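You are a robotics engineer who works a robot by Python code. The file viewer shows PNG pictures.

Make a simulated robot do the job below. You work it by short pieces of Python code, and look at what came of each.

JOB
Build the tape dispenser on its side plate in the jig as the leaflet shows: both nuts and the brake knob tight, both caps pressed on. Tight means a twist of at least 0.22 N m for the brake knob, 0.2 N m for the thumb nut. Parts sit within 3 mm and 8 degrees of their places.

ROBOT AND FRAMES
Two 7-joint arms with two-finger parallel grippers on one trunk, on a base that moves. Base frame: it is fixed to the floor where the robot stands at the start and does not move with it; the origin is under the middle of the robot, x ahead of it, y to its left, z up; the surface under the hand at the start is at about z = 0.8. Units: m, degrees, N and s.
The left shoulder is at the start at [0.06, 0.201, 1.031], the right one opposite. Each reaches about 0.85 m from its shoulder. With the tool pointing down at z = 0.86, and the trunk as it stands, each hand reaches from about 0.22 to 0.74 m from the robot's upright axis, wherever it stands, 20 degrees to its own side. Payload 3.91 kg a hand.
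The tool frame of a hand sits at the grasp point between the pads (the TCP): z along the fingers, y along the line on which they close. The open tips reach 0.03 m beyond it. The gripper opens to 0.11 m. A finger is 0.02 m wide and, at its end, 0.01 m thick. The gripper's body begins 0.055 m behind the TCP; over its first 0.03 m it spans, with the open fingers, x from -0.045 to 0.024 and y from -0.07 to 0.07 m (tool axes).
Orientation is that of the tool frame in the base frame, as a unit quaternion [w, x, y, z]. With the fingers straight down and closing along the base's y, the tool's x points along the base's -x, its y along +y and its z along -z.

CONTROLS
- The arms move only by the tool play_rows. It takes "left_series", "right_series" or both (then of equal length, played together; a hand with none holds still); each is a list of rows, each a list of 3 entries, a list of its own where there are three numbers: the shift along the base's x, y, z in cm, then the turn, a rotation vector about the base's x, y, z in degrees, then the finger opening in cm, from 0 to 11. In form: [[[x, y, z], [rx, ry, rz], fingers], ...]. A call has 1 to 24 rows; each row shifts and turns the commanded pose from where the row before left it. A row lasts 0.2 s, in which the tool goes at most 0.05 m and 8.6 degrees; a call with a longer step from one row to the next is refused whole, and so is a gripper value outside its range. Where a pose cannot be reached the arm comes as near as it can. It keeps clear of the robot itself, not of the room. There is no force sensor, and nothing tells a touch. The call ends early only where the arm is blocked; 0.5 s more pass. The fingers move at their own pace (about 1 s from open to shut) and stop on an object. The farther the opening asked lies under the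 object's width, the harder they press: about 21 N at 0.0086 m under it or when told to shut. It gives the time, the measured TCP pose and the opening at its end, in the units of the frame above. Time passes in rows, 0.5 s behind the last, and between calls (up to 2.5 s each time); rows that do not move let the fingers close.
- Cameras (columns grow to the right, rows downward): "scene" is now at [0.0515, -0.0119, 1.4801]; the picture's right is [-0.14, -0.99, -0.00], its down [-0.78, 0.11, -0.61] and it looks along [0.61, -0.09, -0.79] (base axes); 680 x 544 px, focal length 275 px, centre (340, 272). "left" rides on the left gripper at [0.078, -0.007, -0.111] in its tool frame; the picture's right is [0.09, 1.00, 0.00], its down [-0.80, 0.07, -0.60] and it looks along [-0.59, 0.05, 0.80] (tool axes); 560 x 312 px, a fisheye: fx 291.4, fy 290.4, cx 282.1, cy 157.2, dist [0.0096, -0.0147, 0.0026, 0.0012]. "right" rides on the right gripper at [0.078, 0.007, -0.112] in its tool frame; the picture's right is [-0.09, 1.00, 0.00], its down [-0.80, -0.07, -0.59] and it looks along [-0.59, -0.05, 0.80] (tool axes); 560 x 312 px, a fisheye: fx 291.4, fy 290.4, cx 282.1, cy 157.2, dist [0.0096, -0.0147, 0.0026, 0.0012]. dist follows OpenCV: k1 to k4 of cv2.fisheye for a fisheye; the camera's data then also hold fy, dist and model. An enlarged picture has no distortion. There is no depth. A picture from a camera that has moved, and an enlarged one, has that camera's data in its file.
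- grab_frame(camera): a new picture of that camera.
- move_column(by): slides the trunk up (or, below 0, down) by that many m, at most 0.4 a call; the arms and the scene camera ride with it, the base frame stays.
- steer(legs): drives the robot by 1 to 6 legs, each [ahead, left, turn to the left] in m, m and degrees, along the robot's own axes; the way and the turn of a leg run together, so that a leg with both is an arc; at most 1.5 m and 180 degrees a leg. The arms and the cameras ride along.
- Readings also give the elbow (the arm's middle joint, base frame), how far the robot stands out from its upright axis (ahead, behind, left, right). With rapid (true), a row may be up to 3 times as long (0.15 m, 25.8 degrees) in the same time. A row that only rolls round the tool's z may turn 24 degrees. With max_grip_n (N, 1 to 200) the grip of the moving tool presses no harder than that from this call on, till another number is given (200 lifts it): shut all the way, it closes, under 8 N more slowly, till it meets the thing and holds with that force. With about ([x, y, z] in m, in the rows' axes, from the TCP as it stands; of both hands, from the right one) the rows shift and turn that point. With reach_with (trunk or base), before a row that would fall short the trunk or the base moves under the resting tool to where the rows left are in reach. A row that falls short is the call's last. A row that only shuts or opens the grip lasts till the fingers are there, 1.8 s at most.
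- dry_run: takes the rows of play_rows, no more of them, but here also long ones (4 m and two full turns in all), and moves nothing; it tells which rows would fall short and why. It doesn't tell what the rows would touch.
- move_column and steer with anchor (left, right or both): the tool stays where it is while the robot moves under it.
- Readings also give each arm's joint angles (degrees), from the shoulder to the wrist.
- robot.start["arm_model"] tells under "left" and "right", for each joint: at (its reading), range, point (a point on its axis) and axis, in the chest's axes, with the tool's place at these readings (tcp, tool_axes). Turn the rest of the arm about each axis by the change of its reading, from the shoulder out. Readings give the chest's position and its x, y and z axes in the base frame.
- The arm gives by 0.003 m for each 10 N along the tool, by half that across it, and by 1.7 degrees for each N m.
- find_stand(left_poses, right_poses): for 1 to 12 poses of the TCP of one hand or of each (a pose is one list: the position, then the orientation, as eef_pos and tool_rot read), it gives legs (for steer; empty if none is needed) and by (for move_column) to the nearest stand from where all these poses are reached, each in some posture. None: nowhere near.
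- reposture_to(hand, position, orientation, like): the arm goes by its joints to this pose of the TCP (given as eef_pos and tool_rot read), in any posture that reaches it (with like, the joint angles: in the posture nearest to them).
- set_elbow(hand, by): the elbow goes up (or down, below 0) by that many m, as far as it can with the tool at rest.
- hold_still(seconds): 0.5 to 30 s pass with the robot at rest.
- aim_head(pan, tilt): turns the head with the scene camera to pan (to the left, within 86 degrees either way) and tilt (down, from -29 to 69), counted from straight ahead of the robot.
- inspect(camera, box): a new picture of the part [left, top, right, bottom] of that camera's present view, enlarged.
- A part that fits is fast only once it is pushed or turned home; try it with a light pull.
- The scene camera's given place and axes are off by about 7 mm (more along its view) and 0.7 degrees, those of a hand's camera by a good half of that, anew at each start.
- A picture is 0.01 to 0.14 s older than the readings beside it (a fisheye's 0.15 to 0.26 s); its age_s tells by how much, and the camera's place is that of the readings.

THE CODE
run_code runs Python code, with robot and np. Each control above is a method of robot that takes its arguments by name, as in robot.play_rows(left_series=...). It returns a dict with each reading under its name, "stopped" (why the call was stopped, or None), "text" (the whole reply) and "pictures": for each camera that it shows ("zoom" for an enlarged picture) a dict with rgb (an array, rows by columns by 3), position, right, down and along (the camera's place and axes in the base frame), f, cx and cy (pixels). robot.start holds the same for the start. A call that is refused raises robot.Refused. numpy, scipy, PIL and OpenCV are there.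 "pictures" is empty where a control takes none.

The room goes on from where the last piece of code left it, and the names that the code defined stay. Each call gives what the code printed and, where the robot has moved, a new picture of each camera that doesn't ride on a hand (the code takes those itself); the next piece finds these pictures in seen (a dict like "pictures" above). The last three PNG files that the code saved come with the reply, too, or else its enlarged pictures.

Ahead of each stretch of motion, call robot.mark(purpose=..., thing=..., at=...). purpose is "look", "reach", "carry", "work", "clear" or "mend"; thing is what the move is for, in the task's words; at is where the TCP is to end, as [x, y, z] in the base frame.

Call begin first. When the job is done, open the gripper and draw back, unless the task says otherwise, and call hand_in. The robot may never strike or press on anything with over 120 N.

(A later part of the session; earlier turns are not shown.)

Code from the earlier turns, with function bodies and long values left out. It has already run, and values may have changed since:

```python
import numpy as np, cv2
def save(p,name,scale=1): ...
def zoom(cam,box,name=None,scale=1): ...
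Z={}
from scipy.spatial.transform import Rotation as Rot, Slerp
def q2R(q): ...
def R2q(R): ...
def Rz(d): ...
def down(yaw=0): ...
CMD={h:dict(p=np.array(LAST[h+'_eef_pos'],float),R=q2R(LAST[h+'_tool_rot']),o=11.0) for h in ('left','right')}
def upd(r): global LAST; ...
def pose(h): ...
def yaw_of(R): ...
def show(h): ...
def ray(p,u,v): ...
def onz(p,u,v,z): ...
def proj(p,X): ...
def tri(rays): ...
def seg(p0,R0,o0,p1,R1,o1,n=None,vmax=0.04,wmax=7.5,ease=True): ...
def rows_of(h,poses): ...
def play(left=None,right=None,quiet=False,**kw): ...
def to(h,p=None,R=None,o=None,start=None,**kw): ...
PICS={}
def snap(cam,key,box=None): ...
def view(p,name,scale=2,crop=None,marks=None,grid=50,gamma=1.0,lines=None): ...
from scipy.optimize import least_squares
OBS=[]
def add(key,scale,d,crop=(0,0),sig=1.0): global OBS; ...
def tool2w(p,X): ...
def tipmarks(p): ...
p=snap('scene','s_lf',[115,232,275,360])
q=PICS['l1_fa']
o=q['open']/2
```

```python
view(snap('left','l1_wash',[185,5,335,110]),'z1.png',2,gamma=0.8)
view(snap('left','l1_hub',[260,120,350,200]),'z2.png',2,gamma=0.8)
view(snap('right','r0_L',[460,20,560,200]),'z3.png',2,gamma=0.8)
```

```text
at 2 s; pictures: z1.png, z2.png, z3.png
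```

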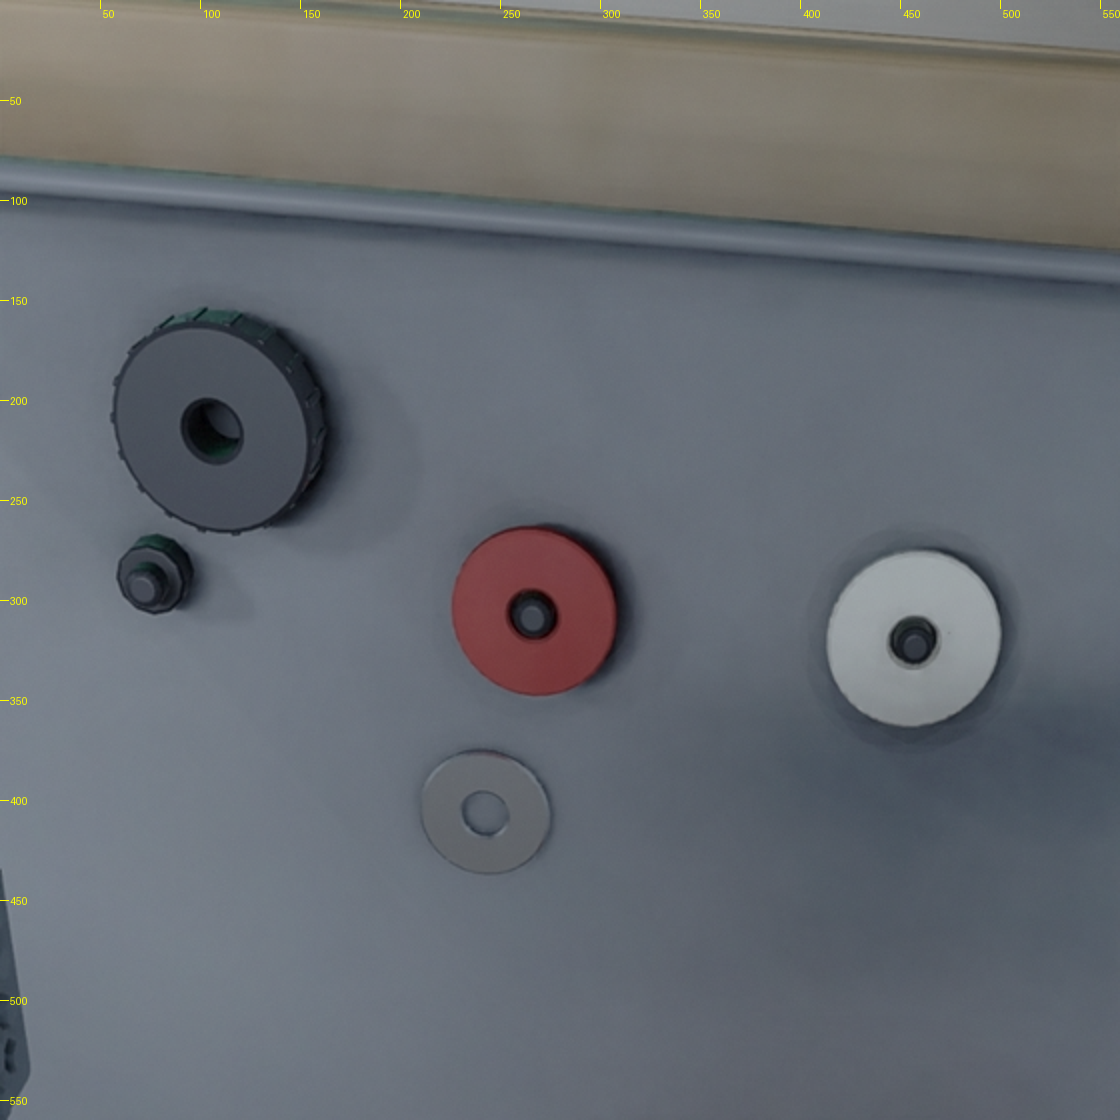

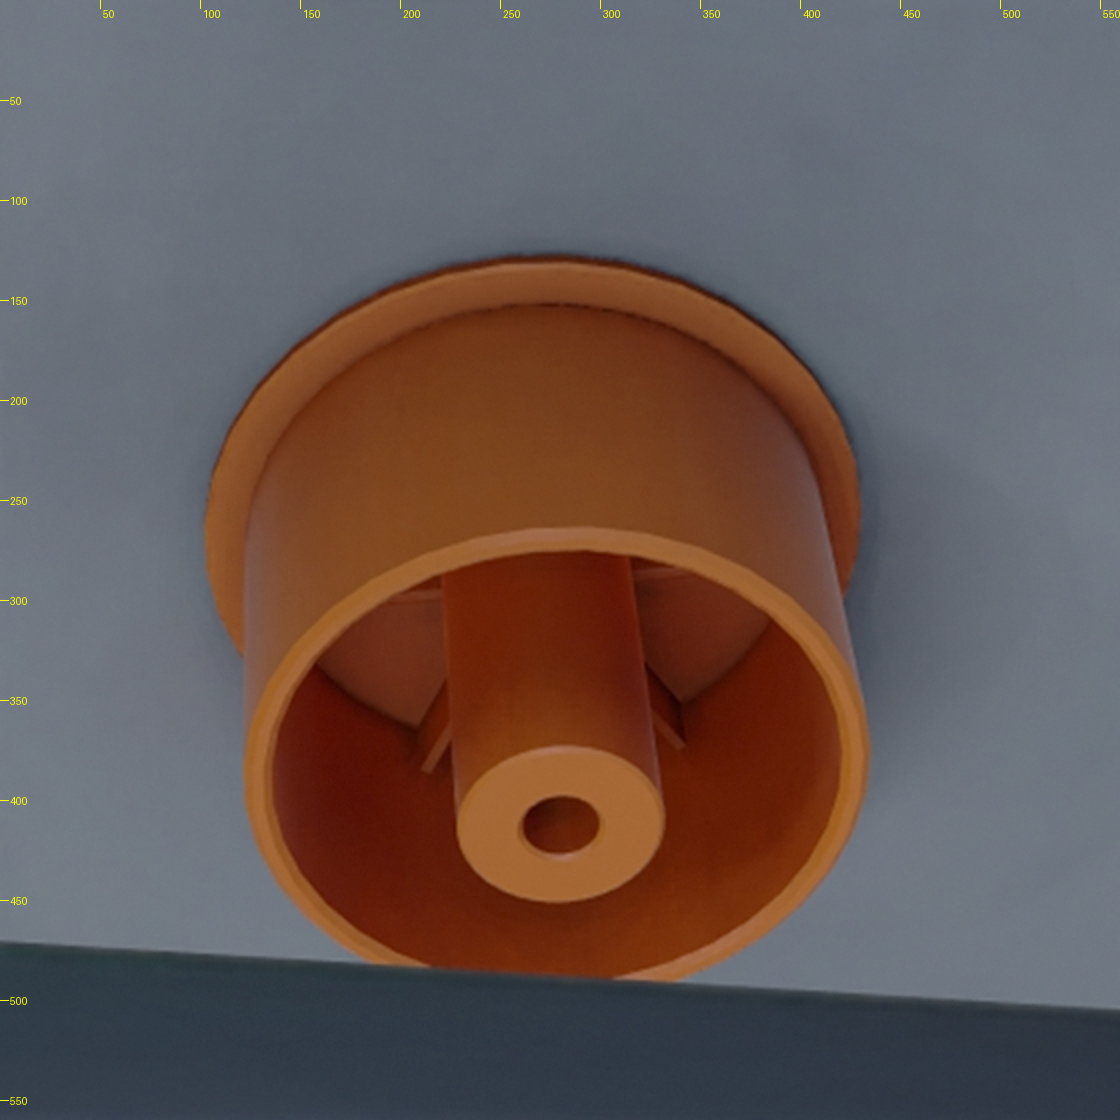

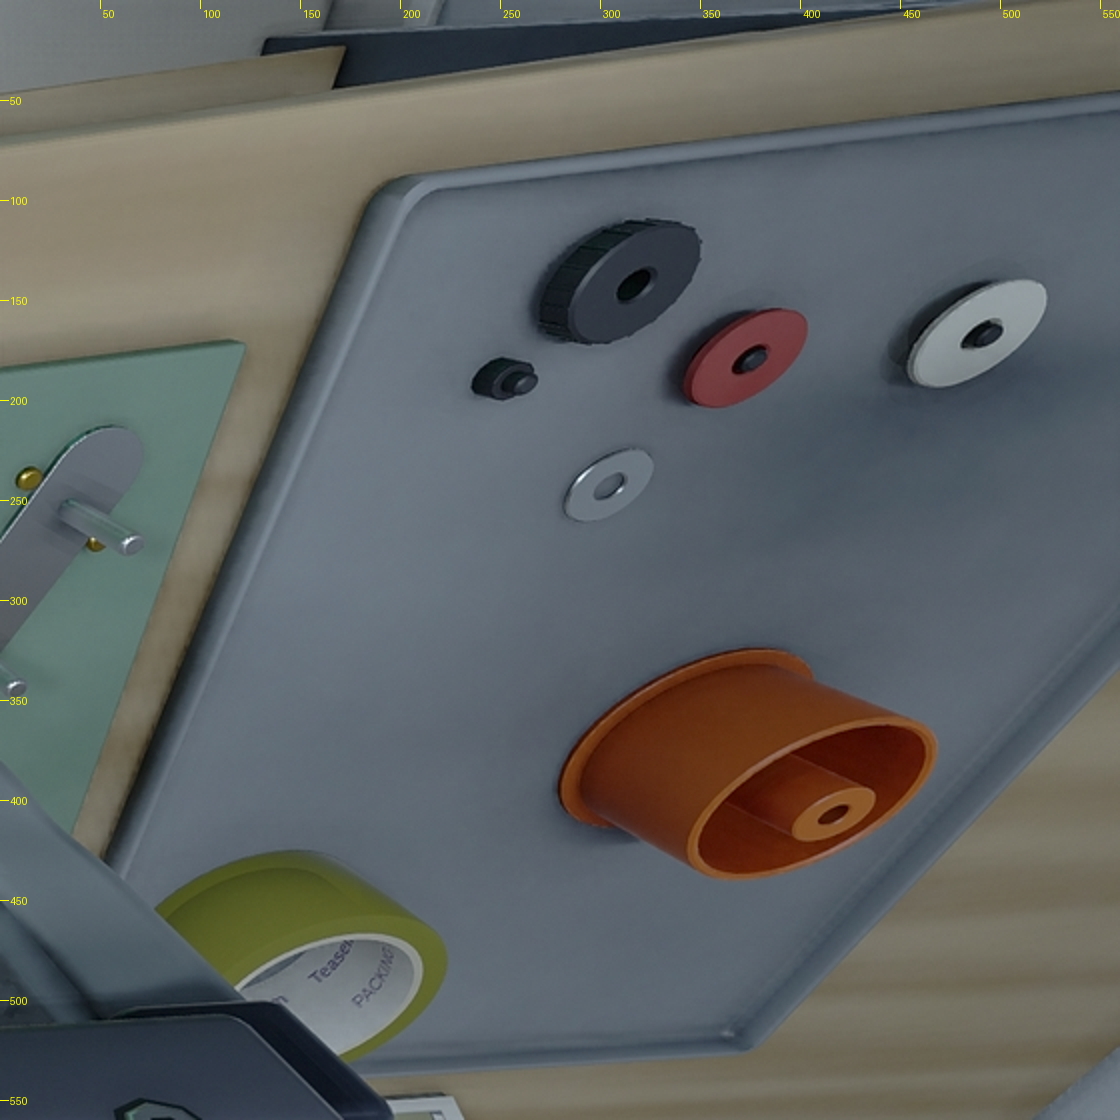

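```python
add('l1_fa',2,{'tip:left:+-':(685,294),'tip:left:--':(740,662)},sig=1.5)
add('l1_fb',2,{'tip:left:++':(311,344),'tip:left:-+':(208,717)},sig=2)
add('s_lf',2,{'tip:left:++':(234,598),'tip:left:-+':(258,530),'tip:left:+-':(733,542)},sig=1.5)
add('l1_wash',2,dict(KN=(212,431),PEG=(143,588),RED=(532,617),WH=(915,645),SW=(486,813)))
add('l1_hub',2,dict(HUB=(561,827)))
add('r0_L',2,dict(KN=(637,285),PEG=(526,382),RED=(756,360),WH=(990,336),SW=(610,485),HUB=(834,813),H1=(134,545),b2=(29,478)))
add('s_wash',1.6,dict(KN=(779,397),PEG=(862,279),RED=(539,320),WH=(213,364),SW=(620,171)))
p=dict(Z['L']); p['cam']='scene'; p['t']=0.0; PICS['s0_L']=p; add('s0_L',1.5,dict(HUB=(361,275)))
PICS['l0_R']['t']=0.0
CAL={c:np.zeros(6) for c in ('scene','left','right')}
PTS={}; STN={}; FG=np.zeros(3)
def campose(p,cal=None,stn=None):
    cal=CAL[p['cam']] if cal is None else cal
    if stn is None: stn=STN.get((p['cam'],p['t']),np.zeros(6))
    B=np.stack([p['right'],p['down'],p['along']],1); U,_,Vt=np.linalg.svd(B); B=U@Vt
    pos=np.array(p['position'])+B@cal[3:]; B=B@Rot.from_rotvec(cal[:3]).as_matrix()
    piv=p['tp'] if 'tp' in p else pos
    S=Rot.from_rotvec(stn[:3]).as_matrix()
    return piv+S@(pos-piv)+stn[3:],S@B
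def C(p,stn=None):
    """picture with the corrected camera pose"""
    if isinstance(p,str): p=PICS[p]
    pos,B=campose(p,stn=stn); q=dict(p); q.update(position=pos,right=B[:,0],down=B[:,1],along=B[:,2]); return q
def tippt(n,o,fg):
    s=n.split(':')[2]; sx=1 if s[0]=='+' else -1; sy=1 if s[1]=='+' else -1
    return np.array([sx*(0.01+fg[0]),sy*(o/2+fg[1]),0.03+fg[2]])
def BA(verbose=True,sp=0.0004,sr=0.0012):
    global FG
    names=sorted({o[1] for o in OBS if not o[1].startswith('tip:')})
    names=[n for n in names if len({(PICS[o[0]]['cam'],PICS[o[0]]['t']) for o in OBS if o[1]==n})>=2]
    obs=[o for o in OBS if o[1] in names or o[1].startswith('tip:')]
    sts=sorted({(PICS[o[0]]['cam'],PICS[o[0]]['t']) for o in obs}); cams=['scene','left','right']
    for n in names:
        if n not in PTS: PTS[n]=tri([ray(C(o[0]),o[2],o[3]) for o in obs if o[1]==n])[0]
    x0=np.concatenate([CAL[c] for c in cams]+[FG]+[STN.get(s,np.zeros(6)) for s in sts]+[PTS[n] for n in names])
    i1=21; i2=21+6*len(sts); ni={n:i for i,n in enumerate(names)}; si={s:i for i,s in enumerate(sts)}
    keys=sorted({o[0] for o in obs}); byk={k:[o for o in obs if o[0]==k] for k in keys}
    def res(x):
        out=[]
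        for k in keys:
            p=PICS[k]; ci=cams.index(p['cam']); s=si[(p['cam'],p['t'])]; stn=x[i1+6*s:i1+6*s+6]
            pos,B=campose(p,x[6*ci:6*ci+6],stn); Xs=[]
            for o in byk[k]:
                if o[1].startswith('tip:'):
                    h=o[1].split(':')[1]
                    if h==p['cam']:
                        X=p['tp']+Rot.from_rotvec(stn[:3]).apply(p['tR'].apply(tippt(o[1],p['open'],x[18:21])))+stn[3:]
                    else:
                        tp,tR,op=p['tools'][h]; X=tp+tR.apply(tippt(o[1],op,x[18:21]))
                else: j=ni[o[1]]; X=x[i2+3*j:i2+3*j+3]
                Xs.append(X)
            Y=(np.array(Xs)-pos)@B
            uv=np.stack([p['cx']+p['f']*Y[:,0]/Y[:,2],p['cy']+p['f']*Y[:,1]/Y[:,2]],1)
            out.append(((uv-np.array([[o[2],o[3]] for o in byk[k]]))/np.array([[o[4]] for o in byk[k]])).ravel())
        for ci,c in enumerate(cams):
            k=1 if c=='scene' else 0.6
            out.append(x[6*ci:6*ci+6]/(k*np.array([.012,.012,.012,.007,.007,.012])))
        out.append(x[18:21]/np.array([.0005,.0004,.0005]))
        for s in range(len(sts)): out.append(x[i1+6*s:i1+6*s+6]/np.array([sr]*3+[sp]*3))
        return np.concatenate(out)
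    from scipy.sparse import lil_matrix
    m=len(res(x0)); Sp=lil_matrix((m,len(x0)),dtype=int); r=0
    for k in keys:
        p=PICS[k]; ci=cams.index(p['cam']); s=si[(p['cam'],p['t'])]
        for o in byk[k]:
            cols=list(range(6*ci,6*ci+6))+list(range(i1+6*s,i1+6*s+6))+(list(range(18,21)) if o[1].startswith('tip:') else list(range(i2+3*ni[o[1]],i2+3*ni[o[1]]+3)))
            for c_ in cols: Sp[r,c_]=1; Sp[r+1,c_]=1
            r+=2
    for j in range(i2): Sp[r+j,j]=1
    from scipy.optimize._numdiff import approx_derivative, group_columns
    Sp=Sp.tocsr(); g=group_columns(Sp)
    jac=lambda x: approx_derivative(res,x,method='2-point',abs_step=1e-7,sparsity=(Sp,g)).toarray()
    sol=least_squares(res,x0,jac=jac,x_scale=0.001,loss='soft_l1',f_scale=2.0,max_nfev=40); x=sol.x
    cov=np.linalg.inv(sol.jac.T@sol.jac); sd=np.sqrt(np.diag(cov))
    for ci,c in enumerate(cams): CAL[c]=x[6*ci:6*ci+6].copy()
    FG=x[18:21].copy()
    for s in sts: STN[s]=x[i1+6*si[s]:i1+6*si[s]+6].copy()
    for n in names: PTS[n]=x[i2+3*ni[n]:i2+3*ni[n]+3].copy()
    global SD; SD={n:sd[i2+3*ni[n]:i2+3*ni[n]+3] for n in names}
    rr=sol.fun; r=0; big=[]
    for k in keys:
        for o in byk[k]:
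            e=np.hypot(*rr[r:r+2]); r+=2
            if e>2: big.append((k,o[1],np.round(rr[r-2:r]*o[4],1).tolist()))
    print('rms',np.sqrt(np.mean(rr[:r]**2)).round(2),'big',big)
    for ci,c in enumerate(cams): print(c,'rot deg',np.degrees(CAL[c][:3]).round(2),'t mm',(CAL[c][3:]*1000).round(1),'sd',np.degrees(sd[6*ci:6*ci+3]).round(2),(sd[6*ci+3:6*ci+6]*1000).round(1))
    print('FG',(FG*1000).round(2))
    if verbose:
        for n in (names if verbose is True else verbose): print(n,PTS[n].round(4),(SD[n]*1000).round(1))
BA()
```

```text
rms 0.46 big [('l1_fb', 'tip:left:-+', [-1.7, -9.2])]
scene rot deg [ 0.43 -0.29 -0.47] t mm [-2.3 -5.4 -5.3] sd [0.23 0.13 0.08] [1.5 2.2 0.8]
left rot deg [-0.16  0.08  0.06] t mm [ 3.5  0.8 -0.7] sd [0.26 0.13 0.08] [0.4 0.8 0.8]
right rot deg [ 0.28 -0.7  -0.15] t mm [-0.7  1.7 10.5] sd [0.23 0.13 0.06] [0.4 0.7 0.7]
FG [-0.25  0.76  0.02]
AX [ 0.5941 -0.0184  0.8928] [1.3 0.5 1.6]
BL1 [ 0.6897 -0.2952  0.8189] [2.  1.2 2.3]
BL2 [ 0.7435 -0.2815  0.819 ] [2.3 1.6 2.6]
C1 [ 0.5565 -0.404   0.8071] [1.8 1.6 2.4]
C2 [ 0.595  -0.4644  0.8072] [2.1 2.2 2.6]
CA1 [ 0.4622 -0.4967  0.8185] [ 4.9  7.4 10.4]
CA2 [ 0.4545 -0.5352  0.8194] [4.3 7.5 9.3]
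F [ 0.6201 -0.1016  0.8825] [1.3 0.5 1.6]
H1 [0.4634 0.0442 0.8526] [1.  0.4 1.3]
H2 [0.5144 0.0215 0.8527] [1.1 0.4 1.4]
HUB [0.5897 0.3353 0.8606] [1.6 0.8 1.7]
KN [0.4049 0.1961 0.8192] [1.1 0.4 1.4]
M [ 0.5776 -0.0861  0.8678] [1.2 0.5 1.5]
N [ 0.5514 -0.1196  0.8823] [1.1 0.5 1.5]
NU1 [ 0.5245 -0.3052  0.8169] [1.5 1.  2. ]
NU2 [ 0.5678 -0.3354  0.8165] [1.7 1.2 2.2]
OR1 [ 0.7129 -0.4704  0.8192] [2.8 2.4 3. ]
P1 [ 0.5891 -0.141   0.851 ] [1.3 0.6 1.7]
P2 [ 0.6051 -0.1405  0.8511] [1.4 0.6 1.7]
PEG [0.4334 0.181  0.8161] [1.1 0.4 1.4]
RED [0.4324 0.2512 0.8165] [1.1 0.5 1.5]
RO [ 0.475  -0.3937  0.8513] [2.  2.  3.7]
SW [0.4759 0.242  0.8044] [1.3 0.6 1.6]
T1 [ 0.4578 -0.2529  0.856 ] [1.5 0.7 2.5]
WH [0.4314 0.3213 0.8159] [1.2 0.7 1.7]
b1 [0.4769 0.0599 0.8134] [1.3 0.5 1.7]
b2 [0.4515 0.0277 0.8136] [1.1 0.4 1.4]
b3 [ 0.5407 -0.0721  0.8135] [1.3 0.5 1.6]
b4 [ 0.5764 -0.1519  0.8141] [2.  0.7 2.5]
b5 [ 0.6393 -0.0558  0.8134] [1.6 0.6 1.9]
at 2 s; pictures: none, as the robot has not moved
```

```python
def P(key,X,Y,z,scale=2,crop=(0,0)): return onz(C(key),crop[0]+(X+.5)/scale,crop[1]+(Y+.5)/scale,z)
for n,(X,Y,z) in dict(OR1=(200,438,.819),OR2=(108,462,.819),T2=(481,651,.856),T2b=(565,578,.803),W1=(337,543,.816),W2=(218,540,.816),BD1=(352,511,.853),BD2=(307,495,.853),BDfin=(324,447,.853),BDfinb=(440,378,.803),trayc=(205,607,.815)).items(): print(n,P('l0_R',X,Y,z).round(4))
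sp=dict(robot.start['pictures']['scene']); sp['cam']='scene'; sp['t']=0.0; PICS['s0']=sp
for n,(u,v,z) in dict(edgeL=(47,388,.8),edgeR=(637,296,.8),edgeM=(340,338,.8),trayRn=(398,310,.81),trayRr=(510,294,.81),trayRf=(367,217,.81),leafL=(209,236,.8),leafR=(327,223,.8),prn=(384,201,.8),box=(487,222,.8)).items(): print(n,onz(C('s0'),u,v,z).round(3))
view(snap('scene','s_low',[100,290,640,544]),'z1.png',2,gamma=0.7)
def ps(p,R): return [float(x) for x in p]+R2q(R)
for name,poses in dict(OR=[ps([.71,-.50,.836],down(0))],T2=[ps([.79,-.35,.86],down(0))],W=[ps([.79,-.48,.84],down(0))],both=[ps([.79,-.48,.84],down(0)),ps([.46,.044,.87],down(0))]).items():
    r=robot.find_stand(right_poses=poses); print(name,r['text'])
```

```text
OR1 [ 0.7135 -0.471   0.819 ]
OR2 [ 0.7321 -0.5236  0.819 ]
T2 [ 0.8074 -0.37    0.856 ]
T2b [ 0.8121 -0.3744  0.803 ]
W1 [ 0.7809 -0.4571  0.816 ]
W2 [ 0.7838 -0.5145  0.816 ]
BD1 [ 0.7193 -0.378   0.853 ]
BD2 [ 0.7112 -0.3913  0.853 ]
BDfin [ 0.6828 -0.3667  0.853 ]
BDfinb [ 0.6821 -0.3644  0.803 ]
trayc [ 0.8373 -0.5584  0.815 ]
edgeL [0.333 0.657 0.8  ]
edgeR [ 0.381 -0.948  0.8  ]
edgeM [ 0.366 -0.053  0.8  ]
trayRn [ 0.424 -0.226  0.81 ]
trayRr [ 0.432 -0.568  0.81 ]
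trayRf [ 0.826 -0.216  0.81 ]
leafL [0.811 0.356 0.8  ]
leafR [ 0.824 -0.066  0.8  ]
prn [ 0.923 -0.305  0.8  ]
box [ 0.75  -0.656  0.8  ]
OR legs: [[0.075, -0.3, 0.0], [0.0, 0.0, 15.0]]
by: 0.0
T2 legs: [[0.075, -0.225, 0.0], [0.0, 0.0, 60.0]]
by: 0.1
W legs: [[0.075, -0.375, 0.0], [0.0, 0.0, 60.0]]
by: 0.1
both legs: [[0.075, -0.375, 0.0], [0.0, 0.0, 60.0]]
by: 0.1
at 2 s; pictures: scene, z1.png
```

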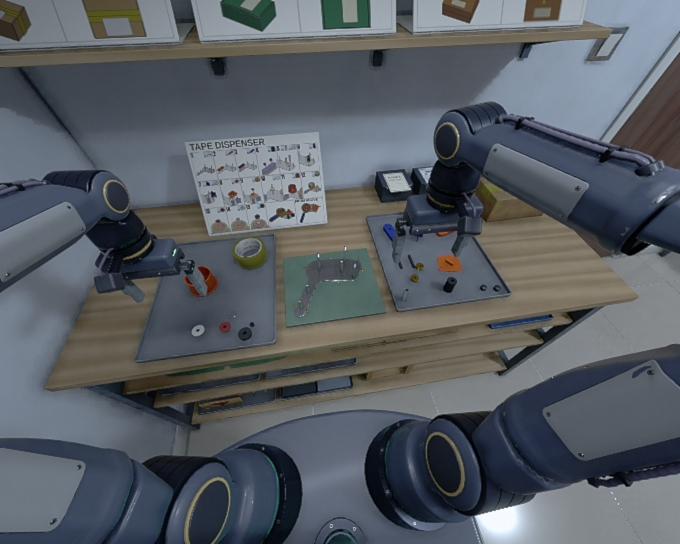

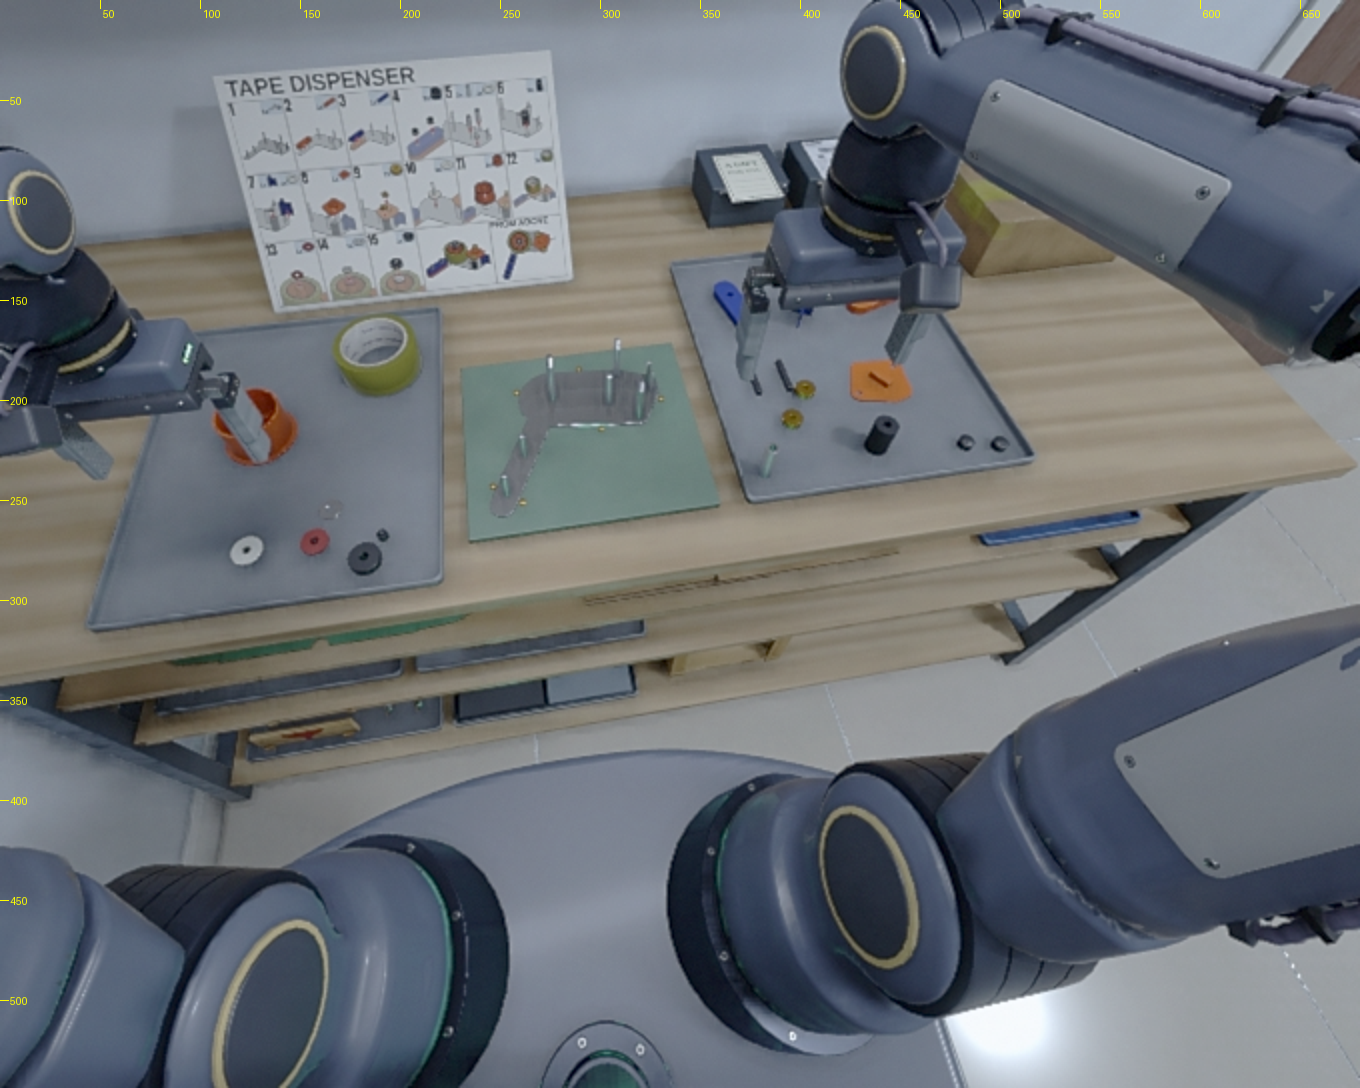

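```python
print('feet',P('s_low',1010,663,0).round(3),P('s_low',247,798,0).round(3))
for z in (0.05,0.1,0.15): print('low shelf edge z',z,P('s_low',1015,652,z).round(3),P('s_low',236,786,z).round(3))
print('chest front',[P('s_low',640,750,z).round(3) for z in (0.3,0.8,0.85,0.9)])
AM=robot.start['arm_model']
def fk(h,q):
    m=AM[h]; T=np.eye(4); pts=[]; axs=[]
    for i in range(7):
        a=np.array(m['axis'][i]); a=a/np.linalg.norm(a); p=np.array(m['point'][i])
        pts.append(T[:3,:3]@p+T[:3,3]); axs.append(T[:3,:3]@a)
        R=Rot.from_rotvec(a*np.radians(q[i]-m['at'][i])).as_matrix(); A=np.eye(4); A[:3,:3]=R; A[:3,3]=p-R@p; T=T@A
    return T[:3,:3]@np.array(m['tcp'])+T[:3,3], T[:3,:3]@np.array(m['tool_axes']).T, pts, axs
def ik(h,p,R,stand,zc=1.0303,q0=None):
    Rb=Rz(stand[2]); pc=Rb.inv().apply(np.array(p)-[stand[0],stand[1],zc]); Rc=(Rb.inv()*R).as_matrix()
    m=AM[h]; lo,hi=np.array(m['range']).T; q0=np.array(m['at'] if q0 is None else q0); mid=(lo+hi)/2
    def f(q):
        a,B,_,_=fk(h,q); return np.concatenate([(a-pc)*1000,Rot.from_matrix(B@Rc.T).as_rotvec()*300,0.3*(q-np.array(m['at']))/(hi-lo)*2])
    s=least_squares(f,np.clip(q0,lo+1,hi-1),bounds=(lo,hi)); q=s.x
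    return q,np.linalg.norm(s.fun[:6]),np.min(np.minimum(q-lo,hi-q)),Rb.apply(fk(h,q)[2][3])+[stand[0],stand[1],zc]
tasks=dict(OR=([.723,-.497,.835],-70),H=([.489,.033,.85],-24),BL=([.717,-.288,.835],14),CA=([.455,-.535,.835],0),H1=([.463,.044,.875],0),T1=([.458,-.253,.86],0),T2=([.81,-.372,.86],0),W2=([.784,-.515,.84],0),RO=([.475,-.394,.855],0),BD=([.715,-.385,.86],-29),BDp=([.597,-.141,.87],92),CV=([.576,-.434,.84],32),CVp=([.586,-.11,.905],105),NU=([.525,-.305,.835],0),F=([.62,-.10,.905],0))
for stand,zc in (([.05,-.2,30],1.0303),([.05,-.2,30],1.10),([.05,-.25,40],1.10)):
    print(stand,zc)
    for n,(p,y) in tasks.items():
        q,e,mg,el=ik('right',p,down(y),stand,zc); print('  ',n,q.round(0),'err %.1f margin %.0f'%(e,mg),el.round(2))
```

```text
feet [ 0.406 -0.924  0.   ] [0.362 0.626 0.   ]
low shelf edge z 0.05 [ 0.413 -0.914  0.05 ] [0.374 0.628 0.05 ]
low shelf edge z 0.1 [ 0.401 -0.883  0.1  ] [0.363 0.606 0.1  ]
low shelf edge z 0.15 [ 0.388 -0.851  0.15 ] [0.352 0.584 0.15 ]
chest front [array([ 0.285, -0.099,  0.3  ]), array([ 0.187, -0.061,  0.8  ]), array([ 0.178, -0.058,  0.85 ]), array([ 0.168, -0.054,  0.9  ])]
[0.05, -0.2, 30] 1.0303
   OR [ 39.  43. -10.  67.  -8.  57.  59.] err 0.0 margin 58 [ 0.47 -0.45  1.21]
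   H [-21.  54.   2.  86. -26.  51.  95.] err 0.0 margin 64 [ 0.41 -0.2   1.25]
   BL [ 24.  46.   3.  74. -26.  55.   8.] err 0.0 margin 60 [ 0.48 -0.38  1.22]
   CA [ 51.  14. -16. 122.  -9.  27. -28.] err 0.0 margin 30 [ 0.33 -0.47  1.32]
   H1 [-22.  52.   7.  87. -29.  55.  77.] err 0.0 margin 60 [ 0.4  -0.2   1.26]
   T1 [  8.  20.   1. 130. -39.  34.  56.] err 0.0 margin 22 [ 0.36 -0.4   1.32]
   T2 [ 31.  57.   3.  40. -21.  74.   5.] err 0.0 margin 38 [ 0.51 -0.4   1.15]
   W2 [ 45.  54.   3.  42. -18.  71. -10.] err 0.0 margin 40 [ 0.49 -0.46  1.15]
   RO [ 27.  12. -10. 129. -28.  30.  17.] err 0.0 margin 23 [ 0.33 -0.44  1.33]
   BD [ 29.  40.  -4.  75. -17.  56.  35.] err 0.0 margin 59 [ 0.46 -0.41  1.24]
   BDp [ 12.  41.  17.  93. -39.  55. -36.] err 0.0 margin 59 [ 0.45 -0.35  1.26]
   CV [ 40.  24.  -1. 107. -24.  38. -25.] err 0.0 margin 45 [ 0.39 -0.46  1.29]
   CVp [  8.  40.  19.  91. -38.  60. -46.] err 0.0 margin 55 [ 0.45 -0.34  1.26]
   NU [ 19.  25.  -3. 120. -34.  32.  37.] err 0.0 margin 32 [ 0.39 -0.41  1.3 ]
   F [ -0.  43.   5.  82. -27.  60.  49.] err 0.0 margin 55 [ 0.44 -0.3   1.26]
[0.05, -0.2, 30] 1.1
   OR [ 41.  51. -10.  65.  -8.  50.  58.] err 0.0 margin 63 [ 0.49 -0.45  1.24]
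   H [-20.  62.  -1.  86. -27.  43.  95.] err 0.0 margin 56 [ 0.42 -0.17  1.28]
   BL [ 26.  54.   3.  73. -28.  48.  10.] err 0.0 margin 64 [ 0.5  -0.38  1.25]
   CA [ 63.  26.  -4. 121. -22.  16. -17.] err 0.0 margin 31 [ 0.37 -0.51  1.34]
   H1 [-21.  60.   5.  88. -32.  46.  78.] err 0.0 margin 58 [ 0.42 -0.18  1.3 ]
   T1 [  6.  34.  -7. 130. -53.  20.  69.] err 0.0 margin 22 [ 0.42 -0.35  1.36]
   T2 [ 33.  63.   3.  40. -22.  67.   5.] err 0.0 margin 38 [ 0.52 -0.4   1.19]
   W2 [ 47.  61.   3.  41. -19.  65. -10.] err 0.0 margin 39 [ 0.51 -0.47  1.18]
   RO [ 30.  26. -12. 129. -39.  16.  26.] err 0.0 margin 23 [ 0.4  -0.43  1.36]
   BD [ 32.  47.  -4.  75. -18.  48.  36.] err 0.0 margin 67 [ 0.48 -0.41  1.27]
   BDp [ 15.  49.  16.  93. -46.  47. -32.] err 0.0 margin 59 [ 0.48 -0.34  1.29]
   CV [ 45.  34.   2. 107. -33.  29. -18.] err 0.0 margin 45 [ 0.43 -0.47  1.32]
   CVp [ 11.  47.  18.  92. -44.  52. -42.] err 0.0 margin 60 [ 0.47 -0.33  1.3 ]
   NU [ 19.  37.  -8. 119. -41.  21.  44.] err 0.0 margin 33 [ 0.44 -0.38  1.33]
   F [  2.  50.   4.  83. -30.  51.  50.] err 0.0 margin 64 [ 0.46 -0.29  1.3 ]
[0.05, -0.25, 40] 1.1
   OR [ 46.  46. -14.  74.  -2.  45.  57.] err 0.0 margin 70 [ 0.51 -0.45  1.26]
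   H [-16.  61.  -3.  84. -25.  43.  98.] err 0.0 margin 57 [ 0.43 -0.17  1.28]
   BL [ 32.  49.   1.  79. -26.  45.  12.] err 0.0 margin 69 [ 0.52 -0.38  1.26]
   CA [ 74.  24.  -3. 127. -20.  11. -17.] err 0.0 margin 25 [ 0.4  -0.52  1.35]
   H1 [-16.  58.   3.  86. -30.  46.  81.] err 0.0 margin 60 [ 0.43 -0.18  1.3 ]
   T1 [ -2.  33. -21. 133. -37.  13.  61.] err 0.0 margin 19 [ 0.42 -0.32  1.37]
   T2 [ 40.  56.   1.  51. -19.  61.   8.] err 0.0 margin 49 [ 0.54 -0.41  1.22]
   W2 [ 55.  54.   1.  53. -14.  58.  -8.] err 0.0 margin 51 [ 0.52 -0.48  1.21]
   RO [ 29.  24. -20. 134. -34.  10.  27.] err 0.0 margin 18 [ 0.42 -0.42  1.37]
   BD [ 37.  42.  -8.  82. -14.  44.  36.] err 0.0 margin 70 [ 0.5  -0.41  1.29]
   BDp [ 19.  46.  14.  96. -44.  45. -28.] err 0.0 margin 56 [ 0.5  -0.34  1.3 ]
   CV [ 50.  30.  -1. 112. -30.  24. -17.] err 0.0 margin 40 [ 0.45 -0.47  1.33]
   CVp [ 15.  44.  16.  94. -42.  51. -39.] err 0.0 margin 58 [ 0.49 -0.33  1.31]
   NU [ 18.  35. -14. 123. -35.  16.  44.] err 0.0 margin 29 [ 0.46 -0.37  1.34]
   F [  6.  46.   1.  86. -28.  50.  53.] err 0.0 margin 65 [ 0.48 -0.29  1.31]
at 2 s; pictures: none, as the robot has not moved
```

```python
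view(snap('scene','s_tape',[225,230,275,275]),'z3.png',1,gamma=0.8)
def resync():
    for h in ('left','right'):
        p,R=pose(h); CMD[h]=dict(p=p,R=R,o=CMD[h]['o'])
robot.mark(purpose='reach',thing='orange grip half',at=[0.495,-0.20,1.112])
r=robot.steer(legs=[[-0.0035,-0.2085,30]]); upd(r); print(r['text'])
r=robot.aim_head(pan=-36,tilt=54); upd(r); resync(); show('left'); show('right')
view(snap('right','r1'),'z1.png',2); view(snap('left','l2'),'z2.png',2)
```

```text
time_s: 4.3
left_eef_pos: [0.2544, 0.2465, 1.0564]
left_tool_rot: [0.0, -0.26, 0.966, -0.002]
left_opening: 0.1103
left_joint angles: [-10.1, 6.8, -10.4, 100.4, -19.5, 73.7, 5.4]
left_elbow: [-0.0187, 0.1182, 1.3492]
right_eef_pos: [0.4949, -0.1971, 1.1113]
right_tool_rot: [-0.001, -0.259, 0.966, 0.0]
right_opening: 0.1102
right_joint angles: [0.0, 4.7, 14.4, 96.7, -20.7, 84.4, 17.5]
right_elbow: [0.2875, -0.4263, 1.348]
trunk travel left (down, up): [-0.475, 0.115]
robot x, y, heading: [0.0489, -0.1969, 30.0]
stands out: [0.444, 0.287, 0.373, 0.387]
chest position: [0.0511, -0.1968, 1.0303]
chest axes: [[0.8654, 0.501, -0.0012], [-0.501, 0.8654, -0.0005], [0.0008, 0.0011, 1.0]]
head pan, tilt: [-8.2, 52.1]
left pos [0.2541 0.2453 1.055 ] cmd-diff mm [0. 0. 0.] yaw 30.0 z [-0.001 -0.004 -1.   ] rotdiff [0. 0. 0.] open 0.1103 J [-10.1, 6.9, -10.3, 100.3, -19.5, 73.7, 5.4] t 5.7
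right pos [ 0.4941 -0.1985  1.11  ] cmd-diff mm [0. 0. 0.] yaw 30.0 z [-0.002 -0.001 -1.   ] rotdiff [0. 0. 0.] open 0.1102 J [0.1, 4.7, 14.4, 96.7, -20.7, 84.4, 17.5] t 5.7
at 6 s; pictures: scene, z3.png, z1.png, z2.png
```

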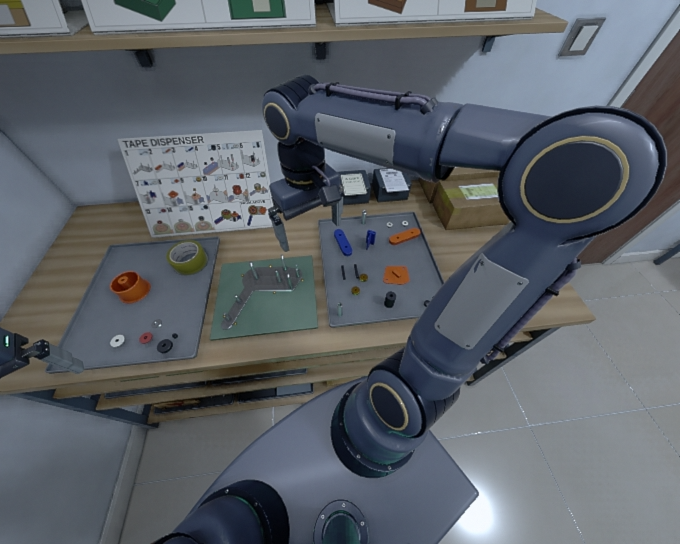

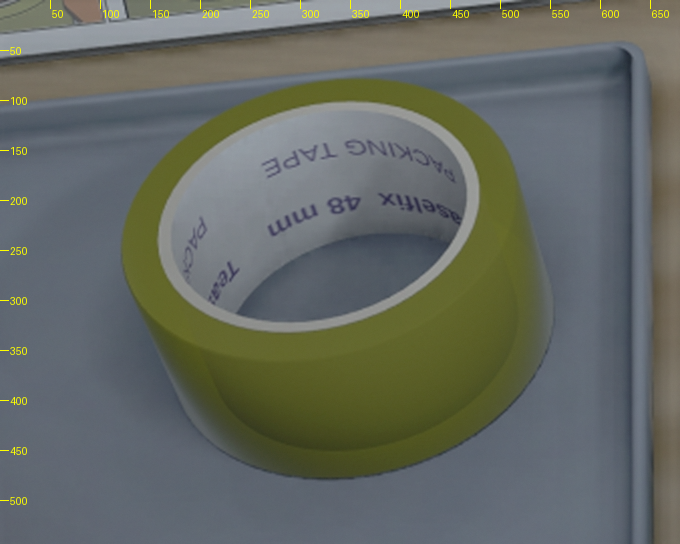

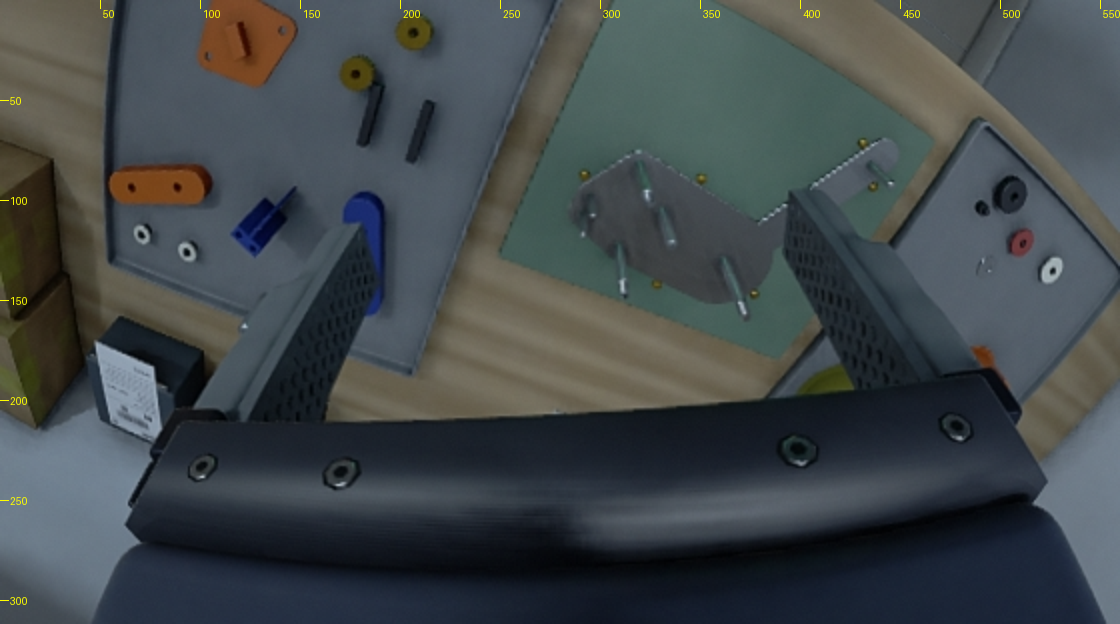

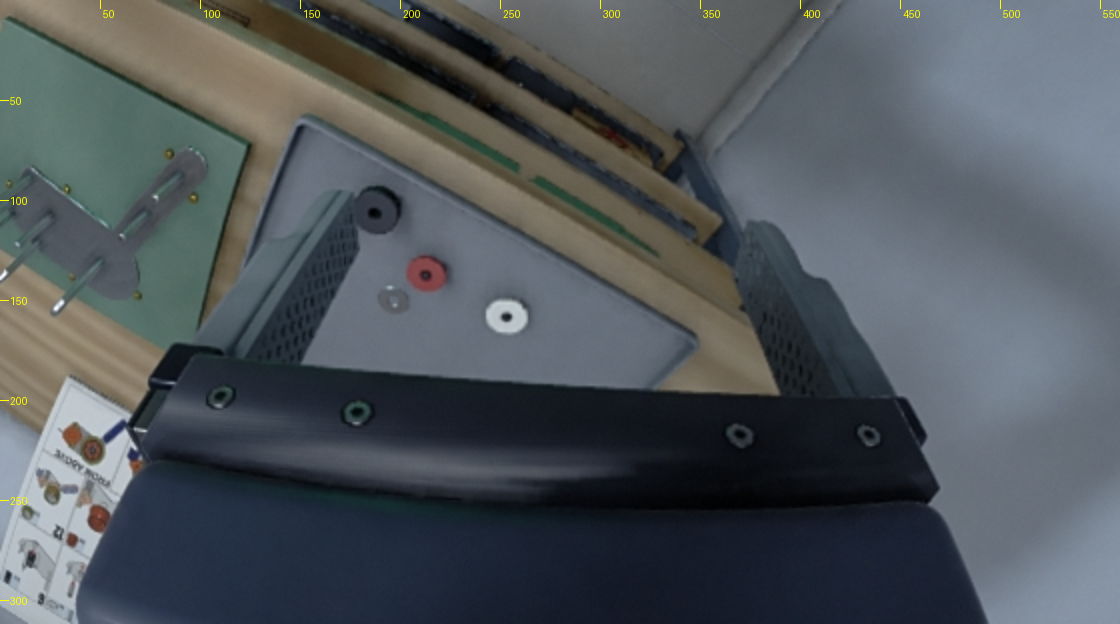

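```python
def marks_for(key,names=None):
    p=C(key); out=[]
    for n in (names or PTS):
        if (PTS[n]-p['position'])@p['along']>0.02: out.append(proj(p,PTS[n])-0.5)
    return np.array(out)
snap('right','r1_far',[45,0,225,170]); view('r1_far','z1.png',2,gamma=0.8,marks=marks_for('r1_far'))
snap('right','r1_jig',[275,50,455,170]); view('r1_jig','z2.png',2,gamma=0.8,marks=marks_for('r1_jig'))
snap('scene','s1_far',[325,200,435,288]); view('s1_far','z3.png',2,gamma=0.8,marks=marks_for('s1_far'))
```

```text
at 6 s; pictures: z1.png, z2.png, z3.png
```

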